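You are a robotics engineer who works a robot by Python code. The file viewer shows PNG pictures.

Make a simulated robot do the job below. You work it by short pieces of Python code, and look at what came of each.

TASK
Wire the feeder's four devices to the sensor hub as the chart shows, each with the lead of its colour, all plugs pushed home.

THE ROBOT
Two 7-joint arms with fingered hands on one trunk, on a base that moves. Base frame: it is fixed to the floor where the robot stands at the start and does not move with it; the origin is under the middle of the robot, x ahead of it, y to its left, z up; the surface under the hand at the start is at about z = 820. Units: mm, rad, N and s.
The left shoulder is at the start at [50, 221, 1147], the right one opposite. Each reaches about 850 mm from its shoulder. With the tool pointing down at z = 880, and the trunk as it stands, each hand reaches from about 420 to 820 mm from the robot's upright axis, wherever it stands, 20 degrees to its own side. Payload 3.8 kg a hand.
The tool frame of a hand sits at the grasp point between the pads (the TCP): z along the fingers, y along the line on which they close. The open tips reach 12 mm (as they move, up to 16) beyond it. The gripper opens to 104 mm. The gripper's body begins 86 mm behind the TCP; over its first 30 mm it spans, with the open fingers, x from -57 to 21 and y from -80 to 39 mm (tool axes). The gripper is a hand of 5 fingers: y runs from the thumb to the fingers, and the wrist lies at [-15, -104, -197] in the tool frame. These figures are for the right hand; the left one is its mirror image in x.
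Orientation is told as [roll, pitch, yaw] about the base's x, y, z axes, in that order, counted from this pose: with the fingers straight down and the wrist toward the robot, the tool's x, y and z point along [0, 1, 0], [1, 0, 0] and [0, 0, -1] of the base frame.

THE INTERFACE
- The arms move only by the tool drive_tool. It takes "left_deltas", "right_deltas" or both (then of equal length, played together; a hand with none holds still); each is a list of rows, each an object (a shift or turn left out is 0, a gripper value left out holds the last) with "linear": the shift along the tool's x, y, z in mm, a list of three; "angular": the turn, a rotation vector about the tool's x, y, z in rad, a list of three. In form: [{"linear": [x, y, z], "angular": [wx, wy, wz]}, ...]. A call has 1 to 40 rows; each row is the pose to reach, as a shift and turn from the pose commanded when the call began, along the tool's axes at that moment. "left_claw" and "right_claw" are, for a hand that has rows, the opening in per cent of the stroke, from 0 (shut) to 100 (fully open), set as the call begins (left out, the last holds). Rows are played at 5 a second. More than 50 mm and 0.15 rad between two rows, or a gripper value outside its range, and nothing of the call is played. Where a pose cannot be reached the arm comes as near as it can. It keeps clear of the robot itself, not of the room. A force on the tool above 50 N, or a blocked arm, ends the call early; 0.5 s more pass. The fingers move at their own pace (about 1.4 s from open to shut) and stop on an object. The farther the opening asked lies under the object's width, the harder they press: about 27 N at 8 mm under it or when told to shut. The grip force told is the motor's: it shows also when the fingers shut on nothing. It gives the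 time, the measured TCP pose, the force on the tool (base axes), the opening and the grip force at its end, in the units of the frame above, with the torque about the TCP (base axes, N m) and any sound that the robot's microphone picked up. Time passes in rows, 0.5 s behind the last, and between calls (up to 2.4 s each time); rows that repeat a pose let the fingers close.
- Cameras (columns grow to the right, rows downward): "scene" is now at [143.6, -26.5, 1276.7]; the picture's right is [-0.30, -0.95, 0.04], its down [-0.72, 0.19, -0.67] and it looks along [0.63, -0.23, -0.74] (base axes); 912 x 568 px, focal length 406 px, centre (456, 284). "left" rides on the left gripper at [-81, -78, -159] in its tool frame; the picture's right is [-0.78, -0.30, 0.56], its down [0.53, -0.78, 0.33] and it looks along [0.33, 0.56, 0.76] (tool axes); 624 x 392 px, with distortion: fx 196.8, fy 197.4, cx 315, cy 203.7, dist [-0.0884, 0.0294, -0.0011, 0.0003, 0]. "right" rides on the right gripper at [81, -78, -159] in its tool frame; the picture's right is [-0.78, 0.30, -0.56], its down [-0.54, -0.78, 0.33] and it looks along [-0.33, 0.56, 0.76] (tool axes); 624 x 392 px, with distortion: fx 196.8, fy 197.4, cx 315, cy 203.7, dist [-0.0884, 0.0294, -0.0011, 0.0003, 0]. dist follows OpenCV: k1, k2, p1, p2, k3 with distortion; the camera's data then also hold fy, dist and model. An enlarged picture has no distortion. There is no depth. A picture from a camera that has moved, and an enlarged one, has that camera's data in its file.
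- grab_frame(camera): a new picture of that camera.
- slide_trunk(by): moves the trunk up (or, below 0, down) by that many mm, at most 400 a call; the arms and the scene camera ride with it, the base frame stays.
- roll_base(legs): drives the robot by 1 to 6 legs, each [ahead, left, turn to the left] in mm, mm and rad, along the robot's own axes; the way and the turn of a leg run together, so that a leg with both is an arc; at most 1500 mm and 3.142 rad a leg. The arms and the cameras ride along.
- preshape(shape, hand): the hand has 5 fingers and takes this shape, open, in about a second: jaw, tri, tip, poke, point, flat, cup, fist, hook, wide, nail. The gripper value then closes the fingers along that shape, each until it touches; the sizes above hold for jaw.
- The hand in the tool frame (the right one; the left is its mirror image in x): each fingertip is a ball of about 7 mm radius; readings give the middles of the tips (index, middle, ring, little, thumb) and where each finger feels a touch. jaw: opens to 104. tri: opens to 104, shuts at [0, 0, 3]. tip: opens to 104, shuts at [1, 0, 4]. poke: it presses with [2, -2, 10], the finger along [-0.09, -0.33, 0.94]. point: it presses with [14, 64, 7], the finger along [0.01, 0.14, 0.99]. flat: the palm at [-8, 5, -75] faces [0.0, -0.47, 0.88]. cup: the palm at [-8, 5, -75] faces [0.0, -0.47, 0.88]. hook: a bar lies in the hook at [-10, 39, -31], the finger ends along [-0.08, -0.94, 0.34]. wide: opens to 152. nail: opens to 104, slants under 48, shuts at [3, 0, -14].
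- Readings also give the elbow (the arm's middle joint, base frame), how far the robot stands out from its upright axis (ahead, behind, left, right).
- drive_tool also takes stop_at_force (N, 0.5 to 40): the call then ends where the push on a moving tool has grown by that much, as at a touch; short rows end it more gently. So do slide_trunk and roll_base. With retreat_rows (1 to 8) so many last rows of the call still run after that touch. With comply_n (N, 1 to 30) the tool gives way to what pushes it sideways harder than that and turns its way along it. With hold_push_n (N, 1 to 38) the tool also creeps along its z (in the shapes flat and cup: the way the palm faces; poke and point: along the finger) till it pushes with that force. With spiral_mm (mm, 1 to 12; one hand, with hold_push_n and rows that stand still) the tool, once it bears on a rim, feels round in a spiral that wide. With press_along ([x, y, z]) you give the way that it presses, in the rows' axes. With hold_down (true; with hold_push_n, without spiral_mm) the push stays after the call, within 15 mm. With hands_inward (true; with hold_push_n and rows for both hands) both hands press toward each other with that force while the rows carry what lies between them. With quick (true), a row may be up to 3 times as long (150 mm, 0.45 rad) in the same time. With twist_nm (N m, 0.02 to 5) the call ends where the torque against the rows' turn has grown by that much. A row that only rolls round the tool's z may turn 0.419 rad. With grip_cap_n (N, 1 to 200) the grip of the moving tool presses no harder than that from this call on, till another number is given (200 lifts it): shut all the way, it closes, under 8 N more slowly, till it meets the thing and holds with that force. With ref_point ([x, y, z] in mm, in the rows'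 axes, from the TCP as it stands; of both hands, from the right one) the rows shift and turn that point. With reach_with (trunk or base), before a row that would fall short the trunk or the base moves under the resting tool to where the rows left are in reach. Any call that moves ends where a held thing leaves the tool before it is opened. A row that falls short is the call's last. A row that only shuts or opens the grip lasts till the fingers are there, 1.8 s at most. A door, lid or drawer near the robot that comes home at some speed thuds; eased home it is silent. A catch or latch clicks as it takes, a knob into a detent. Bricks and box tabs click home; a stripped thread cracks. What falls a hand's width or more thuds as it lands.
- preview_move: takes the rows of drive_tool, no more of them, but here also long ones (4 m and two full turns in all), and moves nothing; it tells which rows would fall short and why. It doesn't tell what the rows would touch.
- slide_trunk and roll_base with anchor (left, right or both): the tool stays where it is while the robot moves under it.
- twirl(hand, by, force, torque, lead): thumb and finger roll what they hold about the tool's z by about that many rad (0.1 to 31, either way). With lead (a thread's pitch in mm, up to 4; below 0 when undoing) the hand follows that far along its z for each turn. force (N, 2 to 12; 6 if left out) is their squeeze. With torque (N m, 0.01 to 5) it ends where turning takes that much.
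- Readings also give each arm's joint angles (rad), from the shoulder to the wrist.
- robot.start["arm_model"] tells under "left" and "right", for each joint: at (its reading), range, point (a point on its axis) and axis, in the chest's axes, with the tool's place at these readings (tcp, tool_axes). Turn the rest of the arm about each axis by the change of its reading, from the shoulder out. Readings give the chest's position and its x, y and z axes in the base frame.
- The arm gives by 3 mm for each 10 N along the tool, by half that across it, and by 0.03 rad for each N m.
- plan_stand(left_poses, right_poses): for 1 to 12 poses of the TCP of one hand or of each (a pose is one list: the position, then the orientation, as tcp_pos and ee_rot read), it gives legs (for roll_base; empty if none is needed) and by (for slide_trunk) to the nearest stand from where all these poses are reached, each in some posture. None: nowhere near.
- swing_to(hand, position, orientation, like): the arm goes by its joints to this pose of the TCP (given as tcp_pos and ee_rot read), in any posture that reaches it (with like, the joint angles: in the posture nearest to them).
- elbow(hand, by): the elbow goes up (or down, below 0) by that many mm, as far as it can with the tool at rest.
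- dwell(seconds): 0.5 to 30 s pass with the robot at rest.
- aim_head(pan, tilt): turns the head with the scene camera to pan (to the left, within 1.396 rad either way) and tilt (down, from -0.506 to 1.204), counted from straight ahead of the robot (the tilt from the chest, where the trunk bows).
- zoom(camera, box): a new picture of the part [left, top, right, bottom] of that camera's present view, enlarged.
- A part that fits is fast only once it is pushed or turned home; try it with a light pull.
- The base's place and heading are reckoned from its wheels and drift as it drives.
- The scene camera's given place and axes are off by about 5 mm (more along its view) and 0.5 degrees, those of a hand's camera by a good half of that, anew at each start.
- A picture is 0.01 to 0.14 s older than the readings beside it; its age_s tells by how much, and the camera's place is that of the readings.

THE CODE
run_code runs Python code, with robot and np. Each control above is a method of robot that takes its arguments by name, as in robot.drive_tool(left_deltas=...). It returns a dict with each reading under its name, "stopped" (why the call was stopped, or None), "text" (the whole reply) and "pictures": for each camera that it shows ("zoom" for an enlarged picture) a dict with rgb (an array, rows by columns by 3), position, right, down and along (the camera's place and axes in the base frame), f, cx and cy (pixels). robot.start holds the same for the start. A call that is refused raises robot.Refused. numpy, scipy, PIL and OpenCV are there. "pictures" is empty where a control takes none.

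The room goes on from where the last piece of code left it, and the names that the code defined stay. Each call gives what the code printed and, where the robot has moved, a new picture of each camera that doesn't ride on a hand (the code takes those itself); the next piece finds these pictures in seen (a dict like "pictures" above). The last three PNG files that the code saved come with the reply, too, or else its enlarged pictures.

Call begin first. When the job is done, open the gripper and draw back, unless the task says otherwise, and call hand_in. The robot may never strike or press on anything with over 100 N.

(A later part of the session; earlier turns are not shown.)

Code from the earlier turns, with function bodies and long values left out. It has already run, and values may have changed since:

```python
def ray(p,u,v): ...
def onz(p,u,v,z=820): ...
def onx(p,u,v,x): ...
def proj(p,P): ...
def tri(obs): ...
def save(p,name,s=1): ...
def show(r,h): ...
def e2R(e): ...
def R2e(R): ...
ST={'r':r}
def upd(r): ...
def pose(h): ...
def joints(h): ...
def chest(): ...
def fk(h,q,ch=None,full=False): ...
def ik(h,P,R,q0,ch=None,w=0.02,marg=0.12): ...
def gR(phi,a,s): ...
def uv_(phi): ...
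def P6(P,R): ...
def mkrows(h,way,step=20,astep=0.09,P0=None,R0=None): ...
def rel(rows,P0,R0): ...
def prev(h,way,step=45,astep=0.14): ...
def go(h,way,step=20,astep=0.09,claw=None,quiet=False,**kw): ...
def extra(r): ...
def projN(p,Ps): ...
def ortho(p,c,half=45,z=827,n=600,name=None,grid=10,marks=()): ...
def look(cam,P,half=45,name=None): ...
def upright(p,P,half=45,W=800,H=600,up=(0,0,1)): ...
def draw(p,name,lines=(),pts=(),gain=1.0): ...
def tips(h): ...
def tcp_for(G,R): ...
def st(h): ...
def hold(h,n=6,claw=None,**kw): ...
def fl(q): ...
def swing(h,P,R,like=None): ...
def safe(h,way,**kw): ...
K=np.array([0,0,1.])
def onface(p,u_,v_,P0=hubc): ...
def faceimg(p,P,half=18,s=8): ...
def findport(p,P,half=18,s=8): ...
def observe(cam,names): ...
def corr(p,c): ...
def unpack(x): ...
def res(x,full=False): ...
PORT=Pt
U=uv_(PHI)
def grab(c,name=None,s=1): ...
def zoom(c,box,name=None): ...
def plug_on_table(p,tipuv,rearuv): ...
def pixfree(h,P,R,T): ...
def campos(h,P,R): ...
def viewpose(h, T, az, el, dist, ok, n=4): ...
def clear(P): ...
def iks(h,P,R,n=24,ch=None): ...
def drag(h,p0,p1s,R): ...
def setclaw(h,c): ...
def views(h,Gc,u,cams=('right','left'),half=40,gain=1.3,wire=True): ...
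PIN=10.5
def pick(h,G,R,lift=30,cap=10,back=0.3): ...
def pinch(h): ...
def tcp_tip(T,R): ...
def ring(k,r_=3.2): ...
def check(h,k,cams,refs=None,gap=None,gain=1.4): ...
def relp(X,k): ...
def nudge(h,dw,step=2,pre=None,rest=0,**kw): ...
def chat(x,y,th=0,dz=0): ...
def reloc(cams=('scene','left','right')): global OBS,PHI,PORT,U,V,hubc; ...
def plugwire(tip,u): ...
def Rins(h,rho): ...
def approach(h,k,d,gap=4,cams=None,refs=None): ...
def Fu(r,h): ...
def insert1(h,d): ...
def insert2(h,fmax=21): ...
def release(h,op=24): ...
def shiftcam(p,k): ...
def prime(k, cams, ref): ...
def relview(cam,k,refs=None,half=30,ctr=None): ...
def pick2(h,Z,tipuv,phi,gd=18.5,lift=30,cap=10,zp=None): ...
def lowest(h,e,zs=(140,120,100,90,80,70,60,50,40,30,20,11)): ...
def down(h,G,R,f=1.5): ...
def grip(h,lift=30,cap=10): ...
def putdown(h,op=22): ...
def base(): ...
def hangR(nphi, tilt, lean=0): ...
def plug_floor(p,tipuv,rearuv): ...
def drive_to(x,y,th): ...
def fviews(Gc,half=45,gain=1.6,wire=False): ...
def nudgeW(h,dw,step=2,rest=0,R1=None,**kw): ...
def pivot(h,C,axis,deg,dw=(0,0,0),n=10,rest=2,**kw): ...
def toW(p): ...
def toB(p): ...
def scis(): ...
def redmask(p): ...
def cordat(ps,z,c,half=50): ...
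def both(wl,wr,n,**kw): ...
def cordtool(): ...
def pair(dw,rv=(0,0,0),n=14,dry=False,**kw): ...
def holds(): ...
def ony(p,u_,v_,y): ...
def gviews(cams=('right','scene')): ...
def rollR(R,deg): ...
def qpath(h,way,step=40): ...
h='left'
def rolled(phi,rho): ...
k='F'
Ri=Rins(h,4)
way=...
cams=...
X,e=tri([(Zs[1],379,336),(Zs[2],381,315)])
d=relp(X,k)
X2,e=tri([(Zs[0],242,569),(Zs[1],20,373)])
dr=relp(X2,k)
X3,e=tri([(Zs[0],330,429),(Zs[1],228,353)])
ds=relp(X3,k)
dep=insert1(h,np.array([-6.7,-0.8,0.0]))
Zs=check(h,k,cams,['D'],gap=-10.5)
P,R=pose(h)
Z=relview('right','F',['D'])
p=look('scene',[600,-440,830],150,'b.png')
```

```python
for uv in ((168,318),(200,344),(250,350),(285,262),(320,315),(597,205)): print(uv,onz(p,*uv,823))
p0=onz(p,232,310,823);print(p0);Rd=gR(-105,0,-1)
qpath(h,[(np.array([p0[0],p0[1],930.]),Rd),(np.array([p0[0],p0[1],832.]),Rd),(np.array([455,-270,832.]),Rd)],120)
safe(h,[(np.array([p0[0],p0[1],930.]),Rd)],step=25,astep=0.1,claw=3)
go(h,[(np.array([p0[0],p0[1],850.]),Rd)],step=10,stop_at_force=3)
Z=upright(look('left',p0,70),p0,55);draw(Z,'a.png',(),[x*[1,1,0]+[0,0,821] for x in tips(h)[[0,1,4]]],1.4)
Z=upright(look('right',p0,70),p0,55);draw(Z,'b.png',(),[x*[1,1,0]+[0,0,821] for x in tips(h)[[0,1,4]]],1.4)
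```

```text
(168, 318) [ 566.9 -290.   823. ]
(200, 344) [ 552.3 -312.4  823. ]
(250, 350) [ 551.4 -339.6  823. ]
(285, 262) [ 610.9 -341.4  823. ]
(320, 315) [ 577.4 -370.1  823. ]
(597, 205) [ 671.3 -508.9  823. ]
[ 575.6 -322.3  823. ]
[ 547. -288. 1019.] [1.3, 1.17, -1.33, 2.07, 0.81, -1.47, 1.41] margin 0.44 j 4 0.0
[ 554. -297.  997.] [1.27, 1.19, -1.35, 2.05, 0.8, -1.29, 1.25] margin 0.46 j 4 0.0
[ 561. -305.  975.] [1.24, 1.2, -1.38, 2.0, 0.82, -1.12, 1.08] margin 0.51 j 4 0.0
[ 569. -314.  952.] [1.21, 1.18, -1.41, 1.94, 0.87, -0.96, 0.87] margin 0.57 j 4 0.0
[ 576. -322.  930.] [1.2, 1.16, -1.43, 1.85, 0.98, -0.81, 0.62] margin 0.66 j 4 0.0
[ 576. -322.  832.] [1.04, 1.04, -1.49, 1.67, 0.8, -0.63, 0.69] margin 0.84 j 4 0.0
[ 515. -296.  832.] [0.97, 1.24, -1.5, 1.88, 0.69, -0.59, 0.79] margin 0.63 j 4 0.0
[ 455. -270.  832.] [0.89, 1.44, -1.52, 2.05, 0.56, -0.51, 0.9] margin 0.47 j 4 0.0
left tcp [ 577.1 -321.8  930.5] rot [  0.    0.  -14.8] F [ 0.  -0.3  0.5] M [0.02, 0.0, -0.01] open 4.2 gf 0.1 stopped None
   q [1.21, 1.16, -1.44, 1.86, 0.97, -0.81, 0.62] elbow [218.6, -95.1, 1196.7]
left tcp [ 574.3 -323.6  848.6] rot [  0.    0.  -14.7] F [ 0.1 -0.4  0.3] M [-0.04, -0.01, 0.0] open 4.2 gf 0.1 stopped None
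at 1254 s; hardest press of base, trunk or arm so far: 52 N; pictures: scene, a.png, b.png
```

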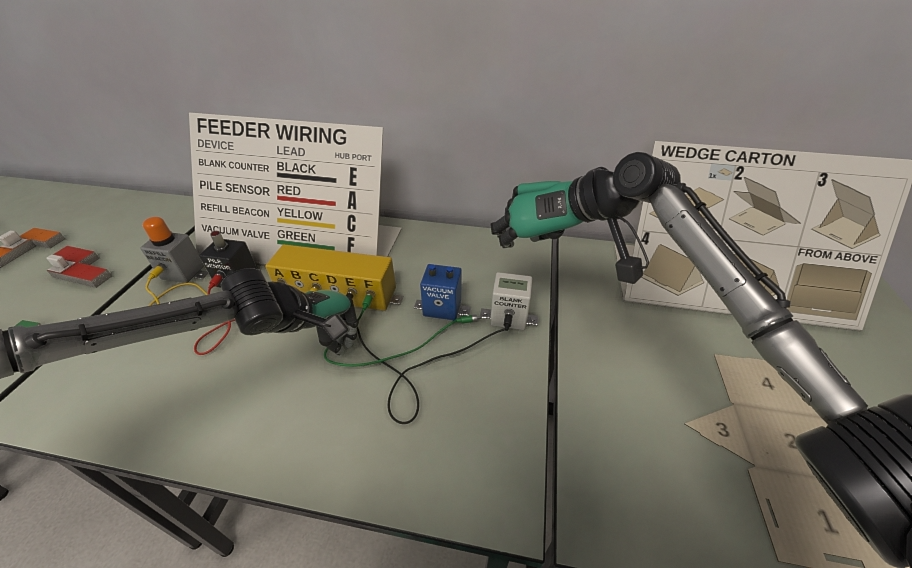

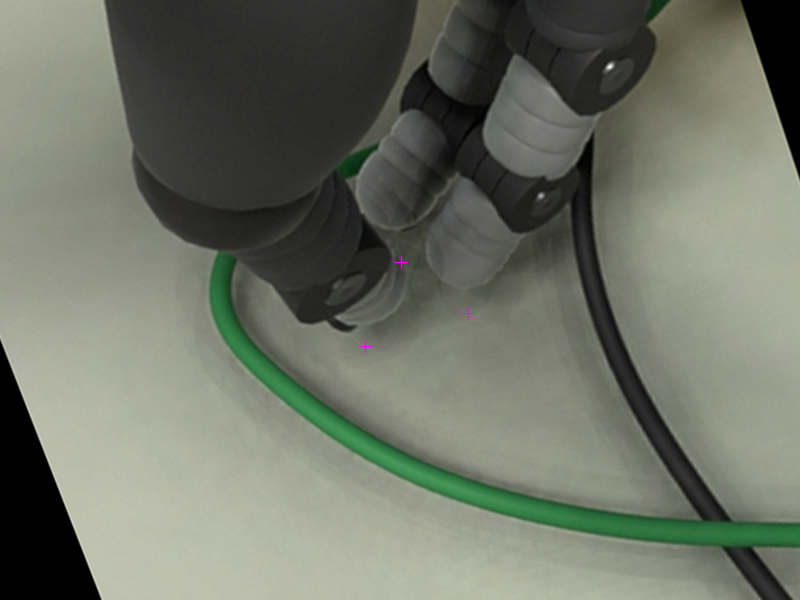

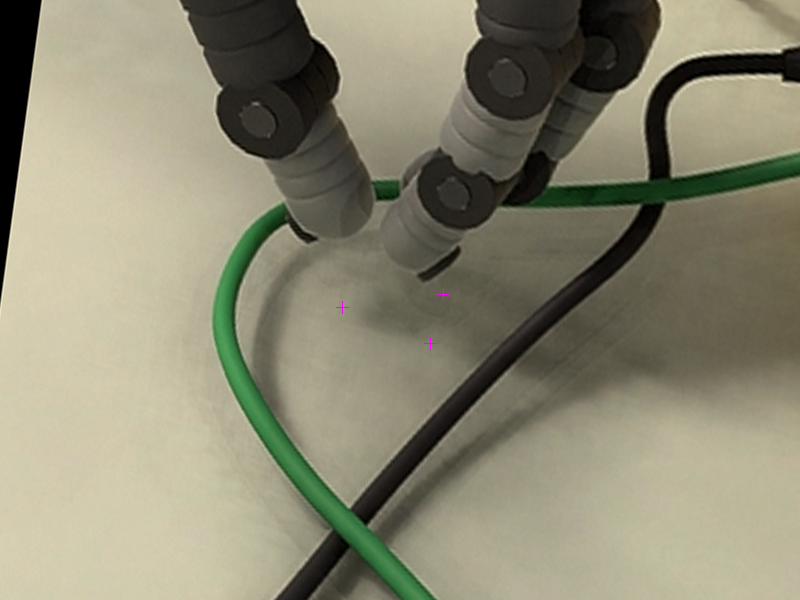

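```python
P,R=pose(h)
go(h,[(np.array([568,-335,848.]),Rd)],step=5)
go(h,[(np.array([568,-335,827.]),Rd)],step=1.5,stop_at_force=2);st(h)
z0=pose(h)[0][2]+0.5
r=go(h,[(np.array([530,-310,z0]),Rd),(np.array([480,-280,z0]),Rd)],step=4,stop_at_force=5);print(r.get('heard'))
p=look('scene',[580,-420,830],150,'a.png');save(look('right',[560,-400,830],170),'b.png')
```

```text
left tcp [ 567.3 -335.9  848.2] rot [  0.   -0.1 -15.4] F [-0.6 -0.2  0.8] M [0.02, -0.03, -0.01] open 4.2 gf 0.0 stopped None
!! short 4.6 0.006 stopped in row 14 (left hand): the force on the tool changed by as much as was asked; the commanded pose now lies on the row's line, as far along as the tool got
left tcp [ 568.8 -334.5  831.5] rot [  0.    0.  -15.4] F [ 0.3 -0.6  0.4] M [0.03, 0.05, -0.01] open 4.5 gf 0.0 stopped stopped in row 14 (left hand): the force on the tool changed by as much as was asked; the commanded pose now lies on the row's line, as far along as the tool got
   tips [-8.6  8.7  3.8] [  1.  -10.1   3.5] touch [None, None, None, None, [-4.0, -12.8, 11.7]] open 4.5 gf 0.0
left tcp [ 480.6 -280.2  831.6] rot [  0.   -0.2 -14.8] F [ 2.6 -0.6 -1. ] M [0.0, 0.0, -0.02] open 1.3 gf 0.7 stopped None
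None
at 1264 s; hardest press of base, trunk or arm so far: 52 N; pictures: scene, a.png, b.png
```

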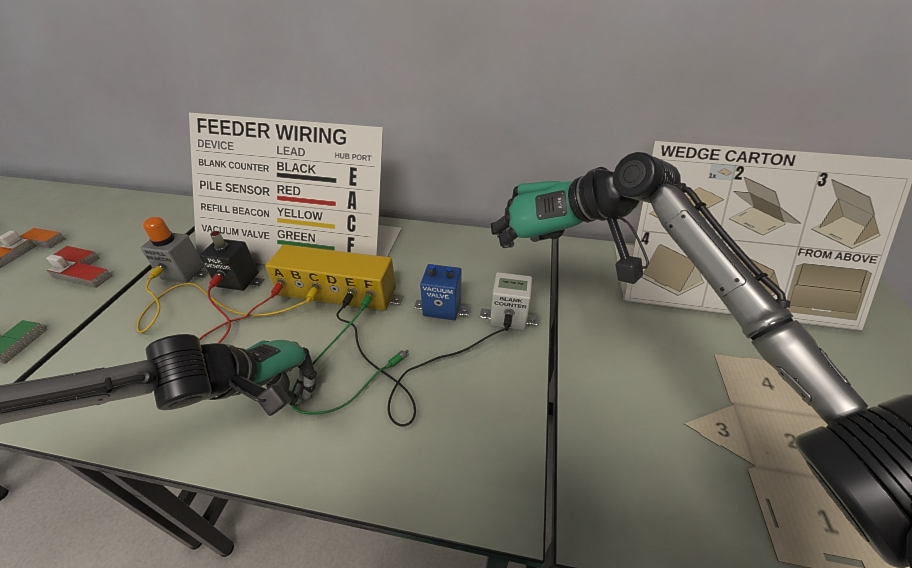

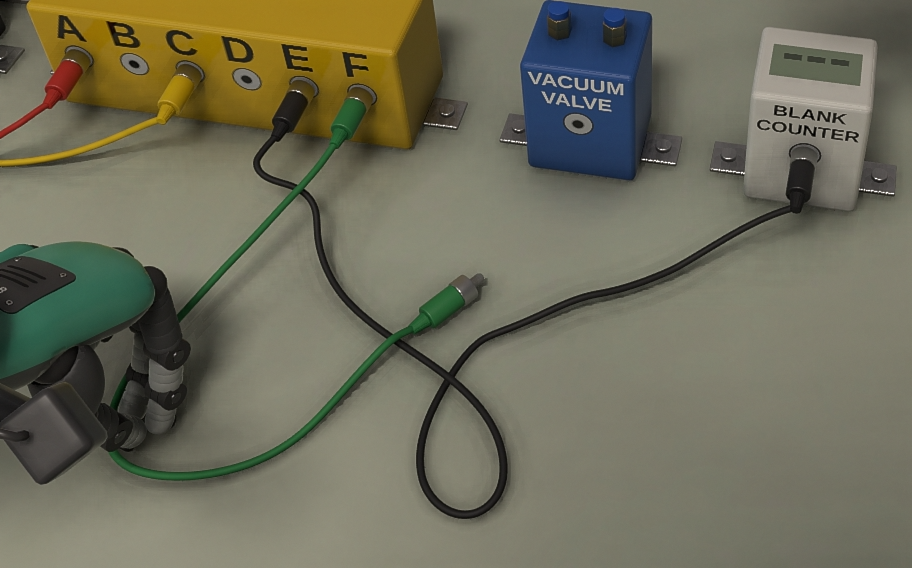

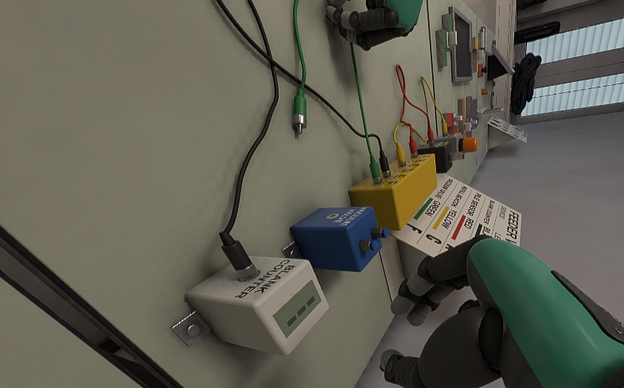

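```python
P,R=pose(h)
go(h,[(P+[22,-14,1.5],Rd)],step=3,stop_at_force=5)
P,R=pose(h);go(h,[(P+[3,-3,18],Rd)],step=2,stop_at_force=3)
Z=upright(look('right',P,60),P,50);draw(Z,'a.png',(),(),1.6)
Z=upright(look('left',P,60),P,50);draw(Z,'b.png',(),(),1.6)
```

```text
left tcp [ 503.2 -294.1  833.7] rot [ -0.1  -0.1 -14.8] F [-0.8 -1.  -0.7] M [0.01, 0.0, 0.01] open 3.4 gf 0.1 stopped None
left tcp [ 505.1 -298.3  851.4] rot [  0.   -0.2 -14.8] F [-0.5 -0.2 -0.7] M [0.01, 0.0, 0.01] open 3.4 gf 0.1 stopped None
at 1269 s; hardest press of base, trunk or arm so far: 52 N; pictures: scene, a.png, b.png
```

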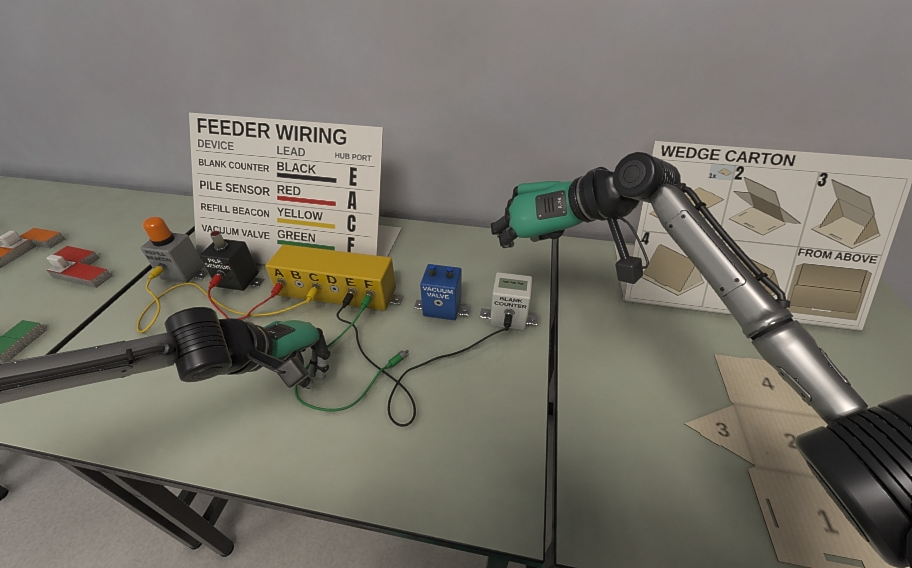

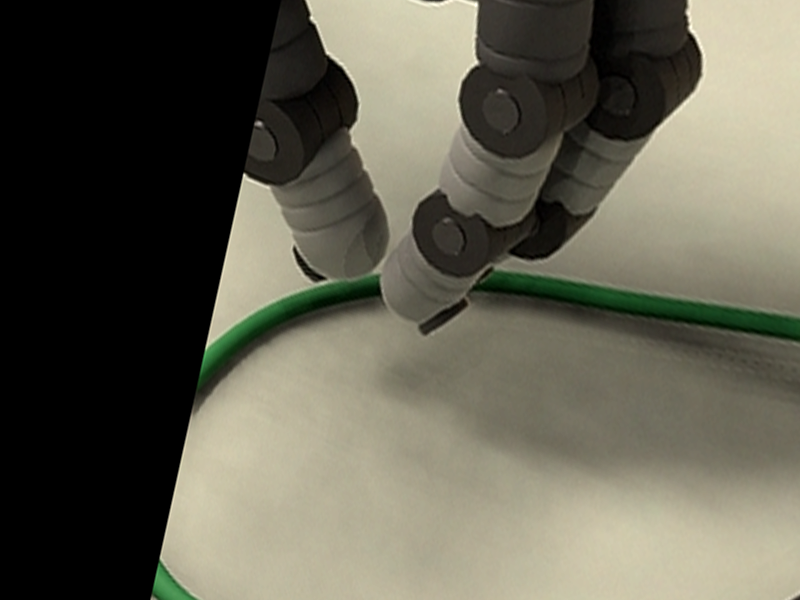

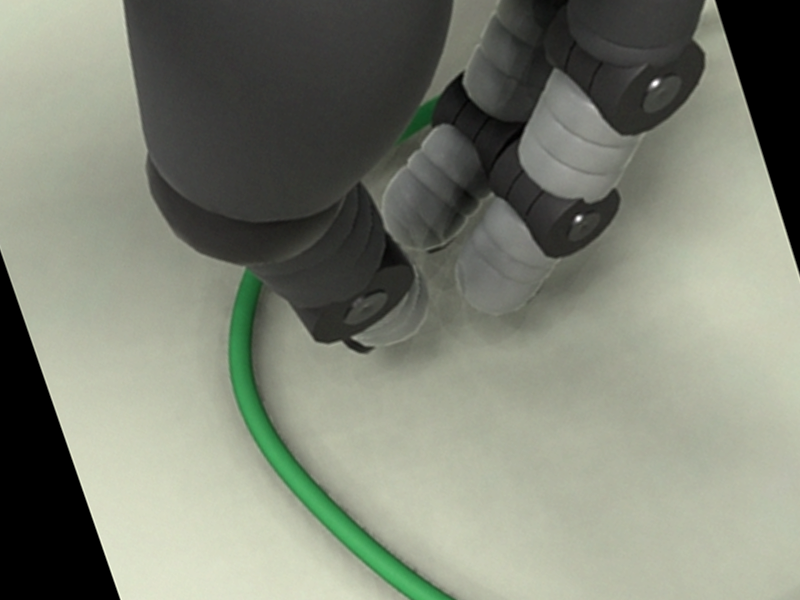

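```python
P,R=pose(h);safe(h,[(P+K*70,Rd),(np.array([520,-270,1000.]),gR(-70,0,-1))],step=20,claw=23)
B=ST['r']['robot x, y, heading'];k='valve'
for dz in (0,-40,-70):
  for rho in (8,14):
    o=[]
    for P_,R_ in (([585,-420,832],gR(-42,0,-1)),(tcp_tip(PORT[k]-U*45,Rins(h,rho)),Rins(h,rho)),(tcp_tip(PORT[k]+U*16,Rins(h,rho)),Rins(h,rho))):
        q,e,ea=ik(h,np.array(P_,float),R_,np.array([1.25,0.3,-1.45,1.2,0.8,-1.6,2.0]),chat(B[0],B[1],B[2],dz),marg=0.0);o.append((round(q[3],2),round(q[5],2),round(e)))
    print(dz,rho,[tuple(map(float,x)) for x in o])
P,R=pose('right');safe('right',[(np.array([685,-750,1020.]),R)],step=20)
pb=look('scene',[585,-420,830],55,'c.png')
```

```text
left tcp [ 521.4 -269.4 1000.5] rot [ 0.3  0.4 19.8] F [ 0.4  0.4 -0.2] M [0.0, 0.02, 0.02] open 24.1 gf 0.1 stopped None
   q [1.23, 1.34, -1.33, 2.16, 0.82, -1.29, 1.27] elbow [175.4, -74.6, 1222.4]
0 8 [(1.5, -1.51, 0.0), (1.09, -1.79, 0.0), (0.47, -1.59, 0.0)]
0 14 [(1.5, -1.51, 0.0), (1.15, -1.73, 0.0), (0.6, -1.58, 0.0)]
-40 8 [(1.58, -1.59, 0.0), (1.17, -1.87, 0.0), (0.65, -1.7, 0.0)]
-40 14 [(1.58, -1.59, 0.0), (1.22, -1.81, 0.0), (0.73, -1.68, 0.0)]
-70 8 [(1.63, -1.64, 0.0), (1.22, -1.93, 0.0), (0.72, -1.77, 0.0)]
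-70 14 [(1.63, -1.64, 0.0), (1.26, -1.87, 0.0), (0.8, -1.74, 0.0)]
right tcp [ 682.1 -749.3 1021.4] rot [-40.2  -0.2 100.3] F [ 0.4 -0.2  0.7] M [0.0, 0.01, -0.04] open 26.4 gf 0.0 stopped None
   q [0.82, 0.6, -0.48, 1.4, 1.41, -1.21, -1.7] elbow [276.2, -946.1, 1092.3]
at 1273 s; hardest press of base, trunk or arm so far: 52 N; pictures: scene, c.png
```

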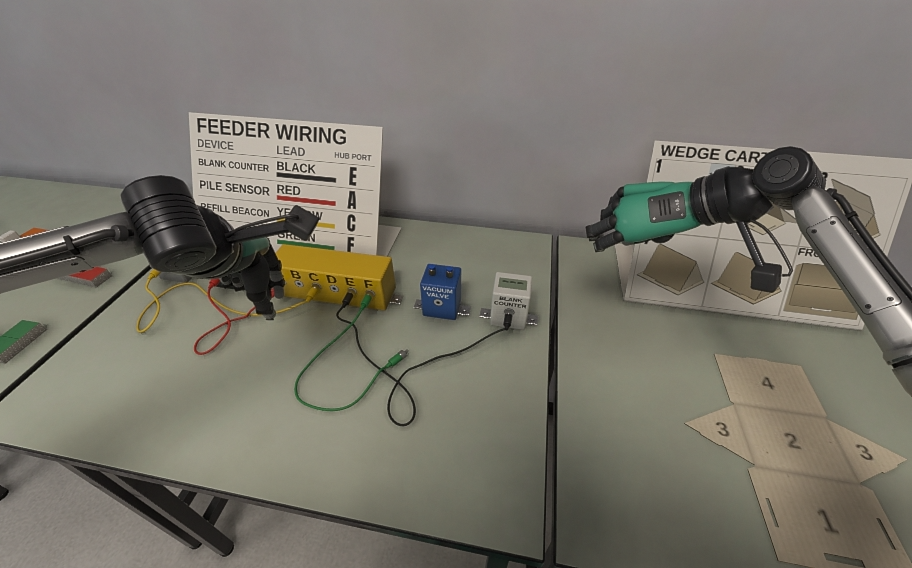

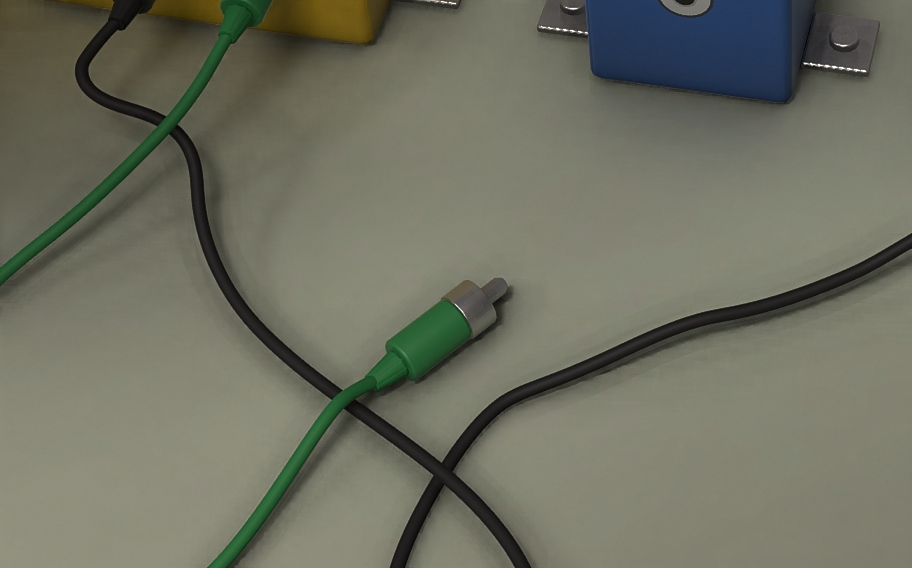

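```python
r=upd(robot.slide_trunk(by=-30));print(r['stopped'])
P,R=pose('right');go('right',[(P+K*25,R)],step=10)
prime(k,('scene','right'),'D')
pb=look('scene',[585,-420,830],55,'c.png')
Zp=[upright(look(c,PORT[k],35),PORT[k]-U*15,30) for c in ('scene','right')]
for Z,n in zip(Zp,'ab'): draw(Z,n+'.png',[ring(k)],(),1.4)
```

```text
None
right tcp [ 682.2 -750.  1014.2] rot [-40.    0.1 100.2] F [-0.2 -0.6  0.3] M [0.01, 0.02, -0.01] open 26.4 gf 0.1 stopped None
prime scene [-0.5 -0.8 -0.7] 0.96 ref [-0.7 -0.1 -0.8] 0.98
prime right [-1.   0.  -0.6] 0.86 ref [-1.4  0.3 -0.3] 0.46
at 1275 s; hardest press of base, trunk or arm so far: 52 N; pictures: scene, c.png, a.png, b.png
```

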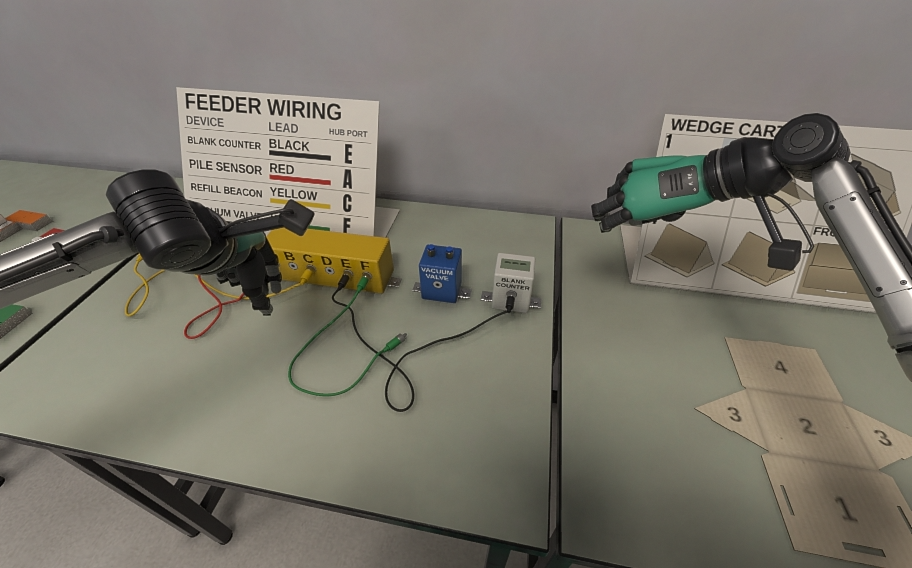

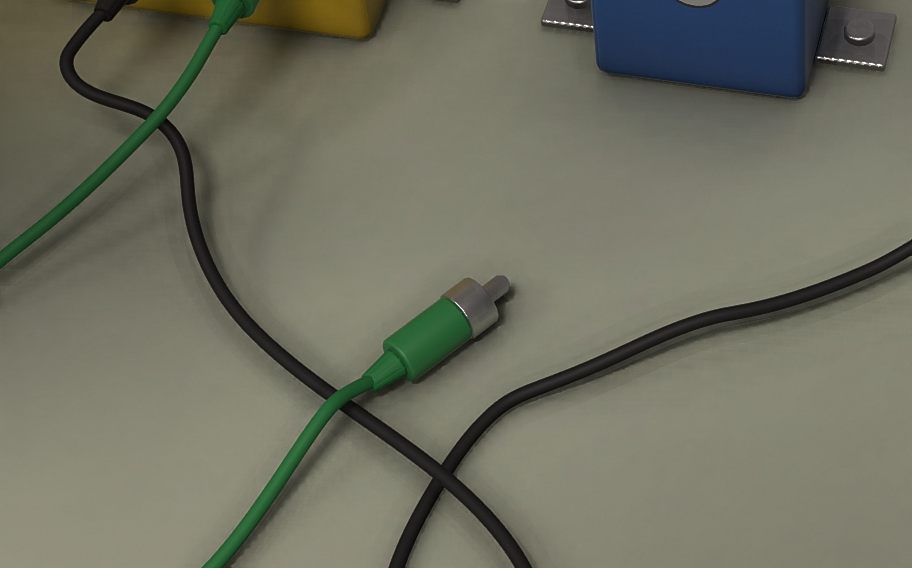

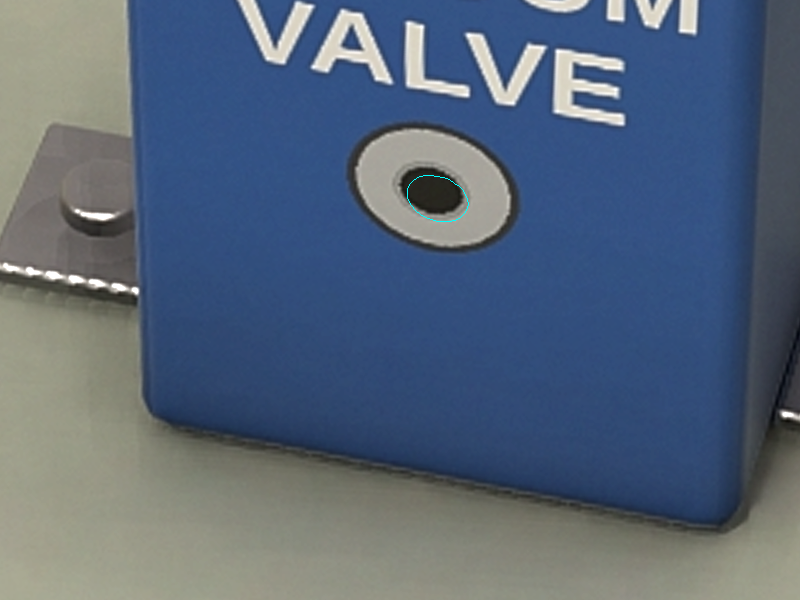

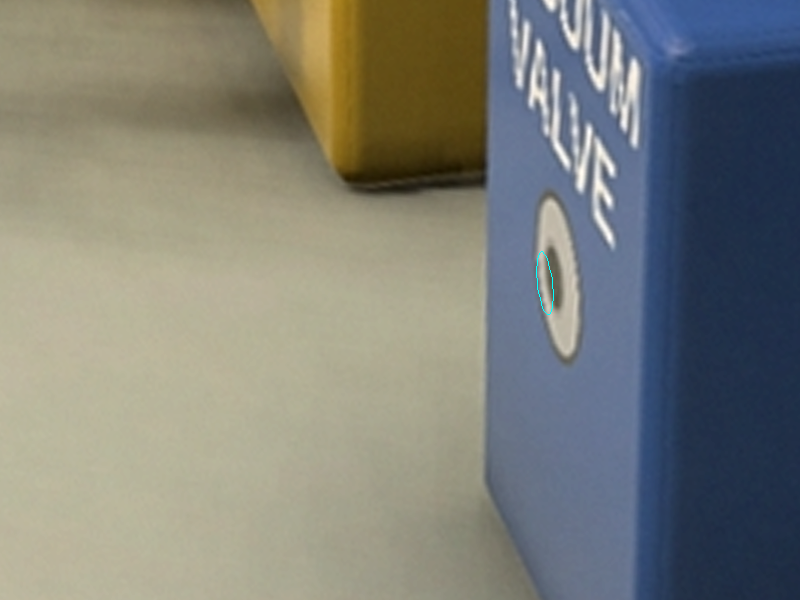

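```python
tp,u,phi=plug_on_table(pb,(500,286),(371,382));G=tp-u*(PIN+18);R2=gR(phi,0,-1)
safe(h,[(tcp_for(G,R2)+K*80,R2),(tcp_for(G,R2)+K*20,R2)],step=15,claw=20);hold(h,4)
ps=[upright(look(c,G,55),G,42) for c in ('left','right','scene')]
for Z,n in zip(ps,'abc'): draw(Z,n+'.png',plugwire(tp,u),tips(h)[[0,1,4]],1.5)
```

```text
tipball [ 586.8 -431.3  827.5] len 45.9 phi -38.0
left tcp [ 567.6 -412.5  850.4] rot [-0.1 -0.1 51.9] F [0.5 0.1 0.3] M [0.03, 0.01, 0.0] open 19.1 gf 0.1 stopped None
   q [0.82, 0.51, -1.06, 1.69, 0.24, -1.82, 1.74] elbow [280.7, -230.9, 1033.3]
at 1280 s; hardest press of base, trunk or arm so far: 52 N; pictures: scene, a.png, b.png, c.png
```

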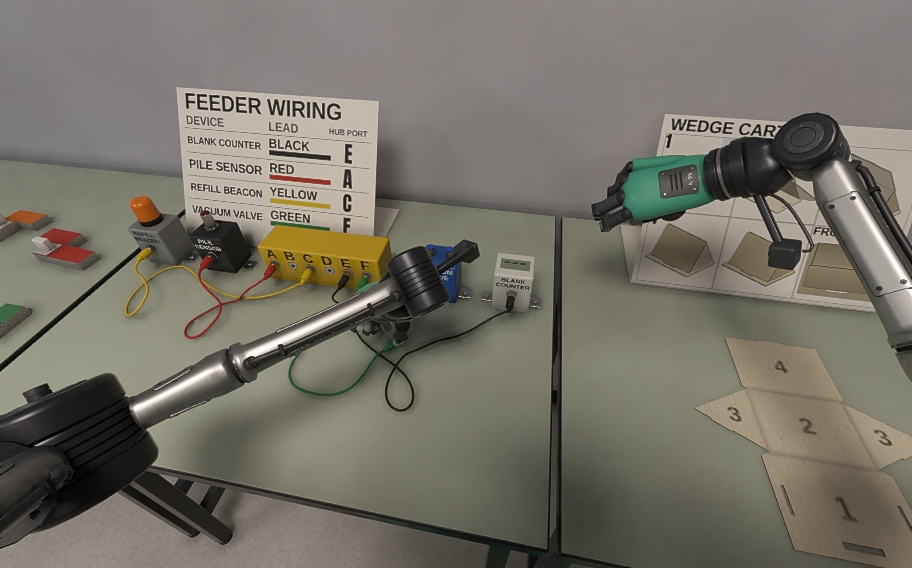

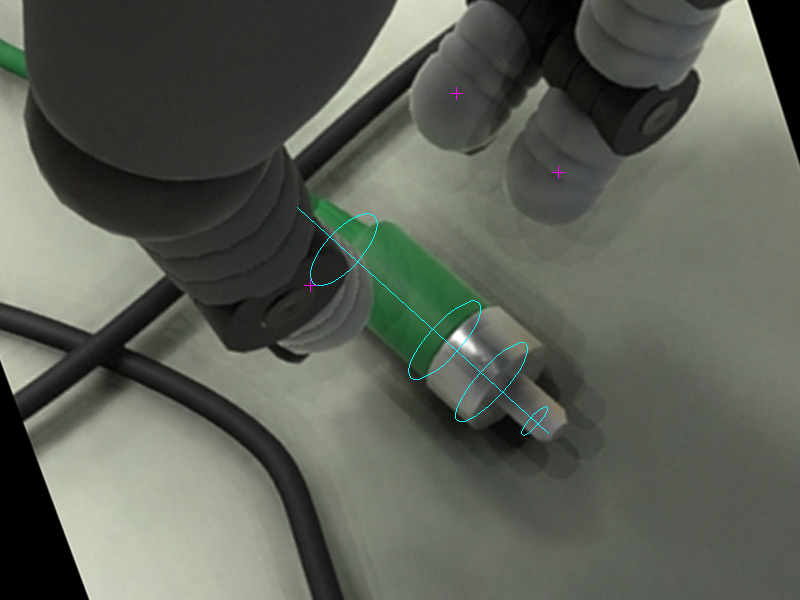

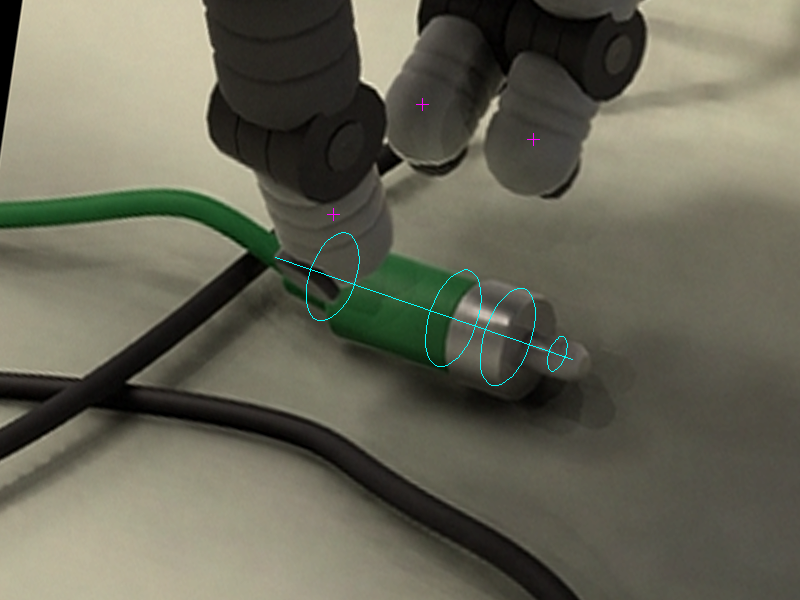

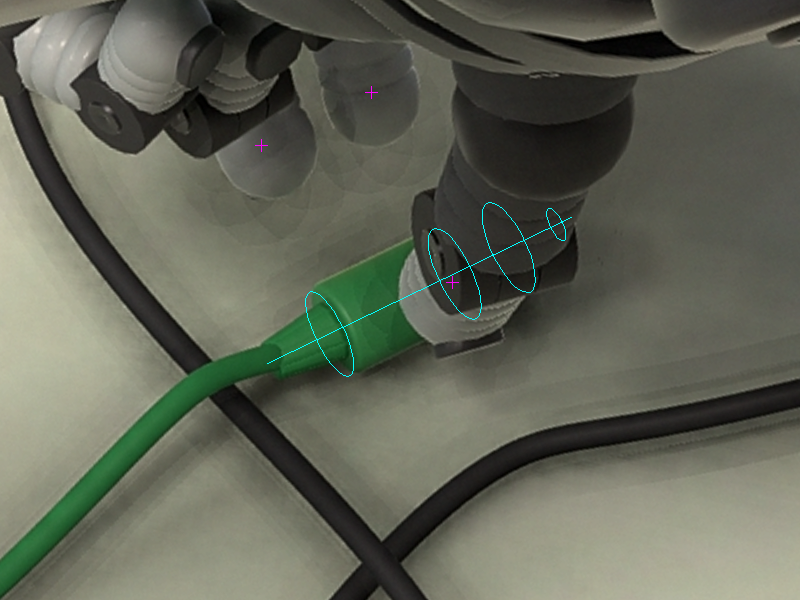

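```python
Th,e=tri([(ps[0],322,303),(ps[1],343,230),(ps[2],452,290)]);Ix,e2=tri([(ps[0],553,178),(ps[1],533,152),(ps[2],370,100)]);Mi,e3=tri([(ps[0],458,105),(ps[1],428,120),(ps[2],267,152)])
Pb,e4=tri([(ps[0],546,419),(ps[1],572,361)]);print(e,e2,e3,e4,Pb)
Gt=Pb-u*26;rel_=[R2.T@(X-Gt) for X in (Th,Ix,Mi)];print(rel_)
off=rel_[0]/2+(rel_[1]+rel_[2])/4;print('offset',off)
r=upd(robot.elbow(hand='left',by=100));print(fl(joints(h)),r['left_elbow'])
P,R=pose(h);dw=-R2@off
a_=P+[dw[0],dw[1],0];b_=P+[dw[0],dw[1],dw[2]+8]
rows=mkrows(h,[(a_,R2),(a_,R2),(b_,R2)],3)+mkrows(h,[(P+dw-K*5,R2)],1.1,P0=b_,R0=R2)
r=upd(robot.drive_tool(left_deltas=rel(rows,P,R),stop_at_force=3));show(r,h);st(h);print(pose(h)[0]-P,dw)
ps=[upright(look(c,G,55),G,42) for c in ('left','right','scene')]
for Z,n in zip(ps,'abc'): draw(Z,n+'.png',(),(),1.5)
```

```text
[0.6, 0.4, 0.4] [0.4, 0.3, 0.2] [0.3, 0.3, 0.1] [0.3, 0.3] [ 588.7 -429.8  825.4]
[array([  0.4, -16.3, -19.3]), array([ -7.4,  18.8, -18.9]), array([  9.8,  18. , -19.3])]
offset [  0.8   1.1 -19.2]
[1.3, 0.6, -1.65, 1.69, 0.68, -1.66, 2.09] [332.7, -212.2, 1133.2]
left tcp [ 568.3 -415.9  832.6] rot [-0.1 -0.1 51.9] F [0.3 0.1 2.4] M [-0.02, 0.0, -0.03] open 19.2 gf 0.0 stopped stopped in row 16 (left hand): the force on the tool changed by as much as was asked; the commanded pose now lies on the row's line, as far along as the tool got
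   tips [-9.1 17.8  4.3] [  0.1 -19.5   2.7] touch [None, None, None, None, [-2.7, -22.4, 11.8]] open 19.2 gf 0.0
[  0.6  -3.  -17.9] [ -0.   -1.3 -19.2]
at 1285 s; hardest press of base, trunk or arm so far: 52 N; pictures: scene, a.png, b.png, c.png
```

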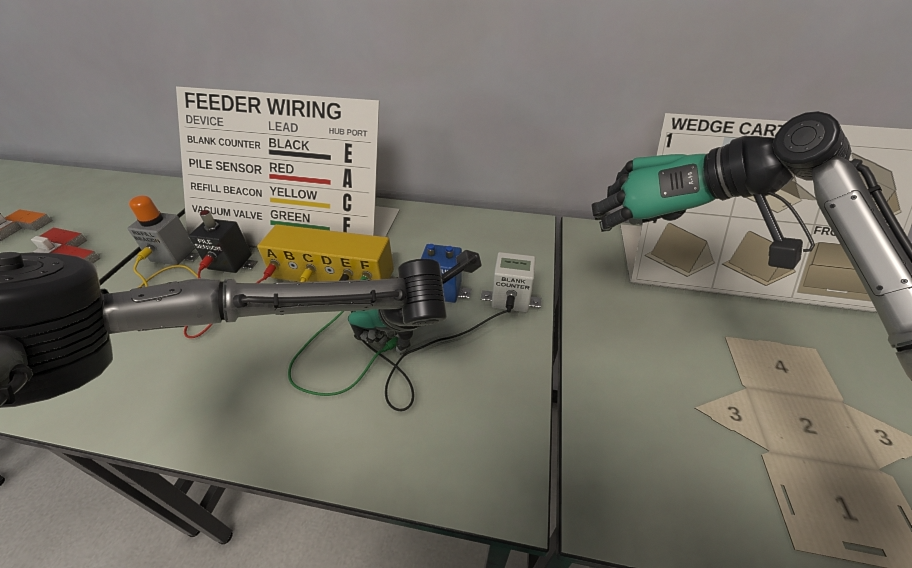

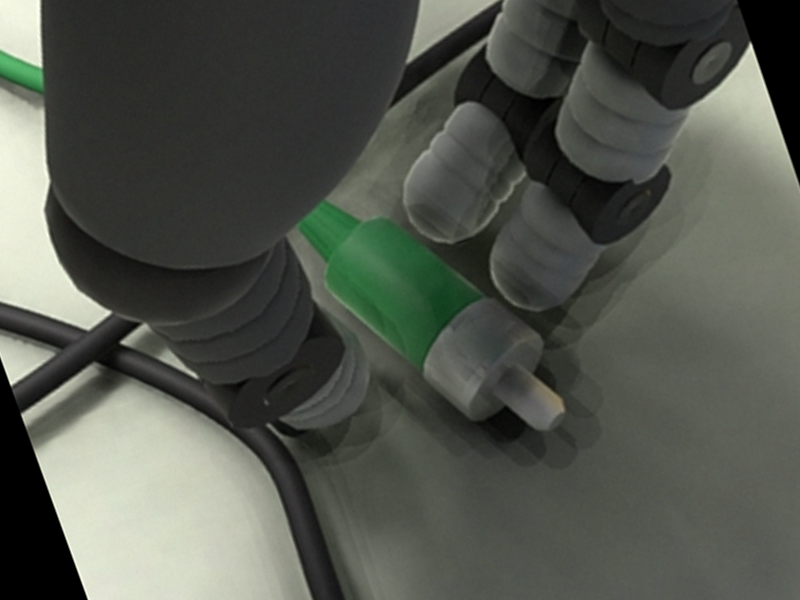

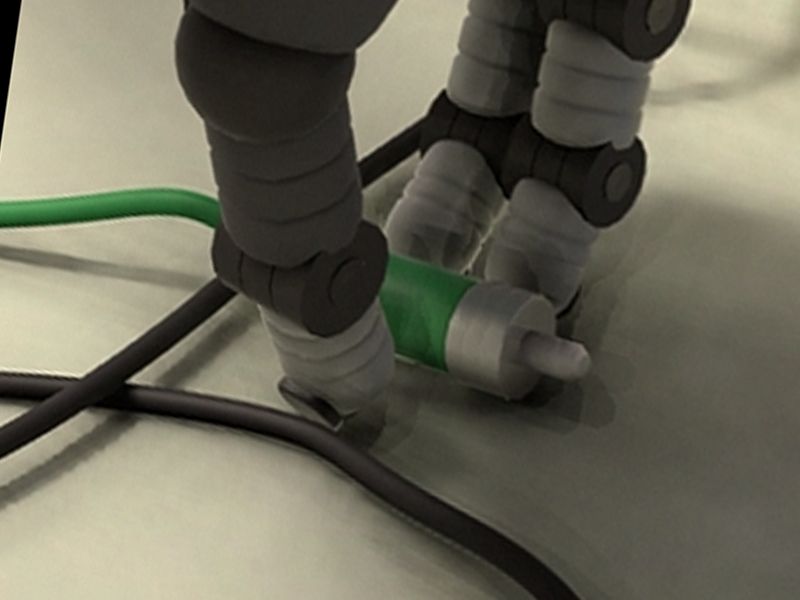

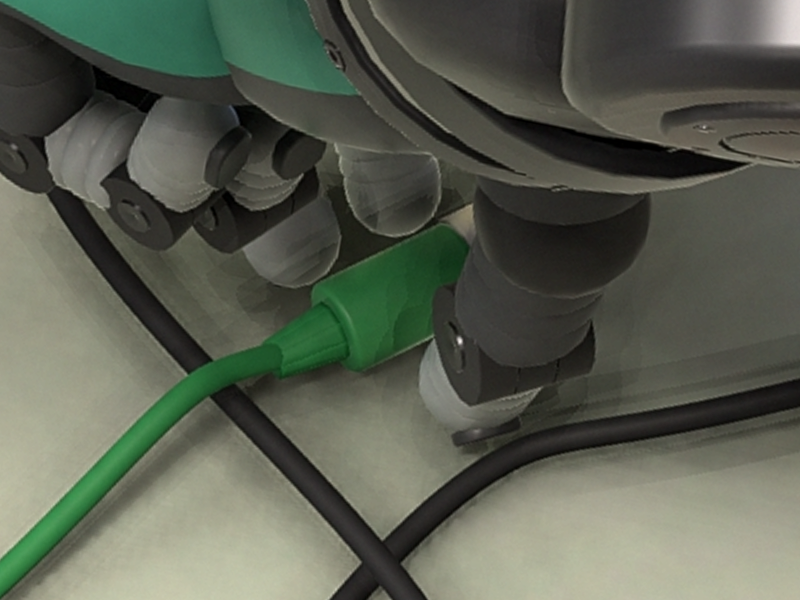

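```python
r=hold(h,8,0,grip_cap_n=10);st(h)
t=r.get('left_touch') or [None]*5
if not(t[0] and t[1] and t[4] and max(t[0][2],t[1][2],t[4][2])<6.3): raise SystemExit('poor grip')
TIPT=np.array([-28.3,-1.5,6.0]);Ri=Rins(h,13);P,R=pose(h)
way=[(P+K*8,R2),(P+K*28,R2),(np.array([592,-450,872.]),rolled(-22,9)),(tcp_tip(PORT[k]-U*35+K*2,Ri),Ri),(tcp_tip(PORT[k]-U*15,Ri),Ri)]
qpath(h,way,100)
safe(h,way,step=10,astep=0.08);hold(h,2);st(h)
Zs=check(h,k,cams,['valve'])
```

```text
tips [-8.9 10.3  4.2] [ -0.8 -12.6   3.5] touch [[-9.1, 7.0, 6.8], [7.6, 7.1, 4.8], None, None, [-0.2, -7.5, 4.3]] open 8.0 gf 10.2
Traceback (most recent call last):
  File "code219", line 3, in <module>
    if not(t[0] and t[1] and t[4] and max(t[0][2],t[1][2],t[4][2])<6.3): raise SystemExit('poor grip')
                                                                         ^^^^^^^^^^^^^^^^^^^^^^^^^^^^^
SystemExit: poor grip
at 1287 s; hardest press of base, trunk or arm so far: 52 N; pictures: scene
```

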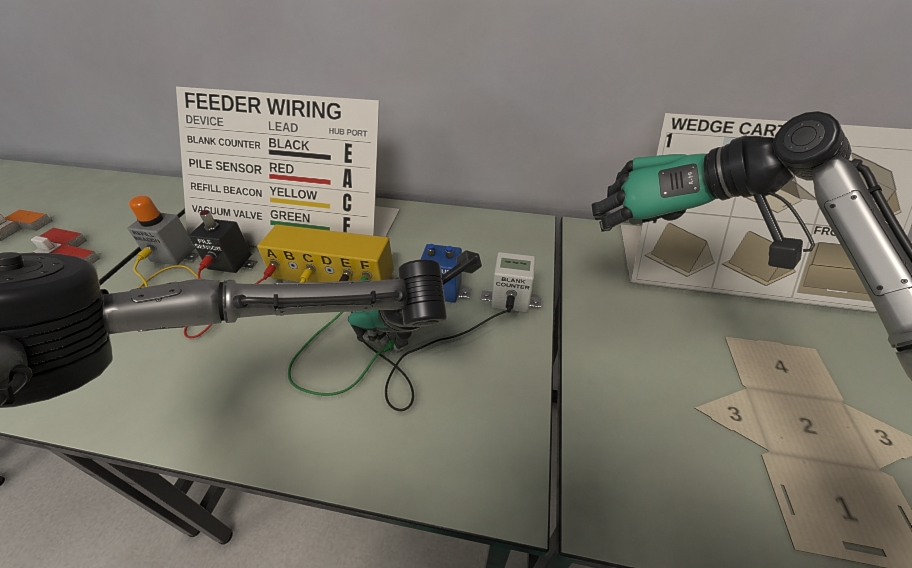

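```python
P,R=pose(h);go(h,[(P+K*8,R2)],step=3);st(h);T=[ST['r']['left_touch']]
for i in range(2): hold(h,1);T.append(ST['r']['left_touch'])
zz=np.mean([[t[j][2] for j in (0,1,4)] for t in T],0);print(zz)
if zz.max()>5.7: raise SystemExit('poor grip')
TIPT=np.array([-28.3,-1.5,6.0]);Ri=Rins(h,13);P,R=pose(h)
way=[(P+K*20,R2),(np.array([592,-450,872.]),rolled(-22,9)),(tcp_tip(PORT[k]-U*35+K*2,Ri),Ri),(tcp_tip(PORT[k]-U*15,Ri),Ri)]
qpath(h,way,100)
safe(h,way,step=10,astep=0.08);hold(h,2);st(h)
Zs=check(h,k,cams,['valve'])
```

```text
left tcp [ 568.1 -415.   841.2] rot [ 0.2  0.2 51.9] F [-0.1  0.4  0.4] M [-0.03, 0.0, 0.01] open 8.0 gf 9.7 stopped None
   tips [-8.9 10.3  4.2] [ -0.8 -12.6   3.5] touch [[-10.6, 6.0, 5.2], [8.2, 7.1, 5.2], None, None, [0.2, -7.4, 3.9]] open 8.0 gf 9.7
[5.1 5.2 4.2]
[ 568. -415.  861.] [1.32, 0.6, -1.65, 1.7, 0.7, -1.67, 2.09] margin 0.34 j 6 0.0
[ 580. -433.  867.] [1.31, 0.52, -1.58, 1.58, 0.8, -1.71, 2.13] margin 0.3 j 6 0.0
[ 592. -450.  872.] [1.31, 0.44, -1.51, 1.44, 0.88, -1.73, 2.18] margin 0.27 j 6 0.0
[ 602. -459.  871.] [1.3, 0.37, -1.47, 1.32, 0.92, -1.76, 2.27] margin 0.25 j 6 0.0
[ 611. -468.  871.] [1.29, 0.3, -1.43, 1.19, 0.95, -1.78, 2.35] margin 0.23 j 6 0.0
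[ 631. -469.  869.] [1.31, 0.24, -1.43, 1.06, 0.95, -1.74, 2.29] margin 0.27 j 6 0.0
left tcp [ 631.3 -470.5  867.9] rot [ 0.  13.2 85.8] F [ 0.6  0.2 -0.5] M [0.0, 0.0, -0.01] open 7.6 gf 9.9 stopped None
   q [1.3, 0.23, -1.42, 1.05, 0.93, -1.75, 2.29] elbow [367.1, -310.8, 1125.0]
   tips [-8.4 10.5  3.5] [ -0.7 -13.    2.7] touch [[-8.7, 5.8, 5.1], [9.5, 6.1, 3.8], None, None, [0.1, -8.0, 4.1]] open 7.6 gf 10.1
model tip rel port (u,v,z) [-14.9  -1.2  -0.9]
scene ref none 0 shift [-0.5 -0.8 -0.7]
right ref valve 0.85 shift [-0.8  0.1 -0.3]
left ref none 0 shift [0. 0. 0.]
at 1292 s; hardest press of base, trunk or arm so far: 52 N; pictures: scene, a.png, b.png, c.png
```

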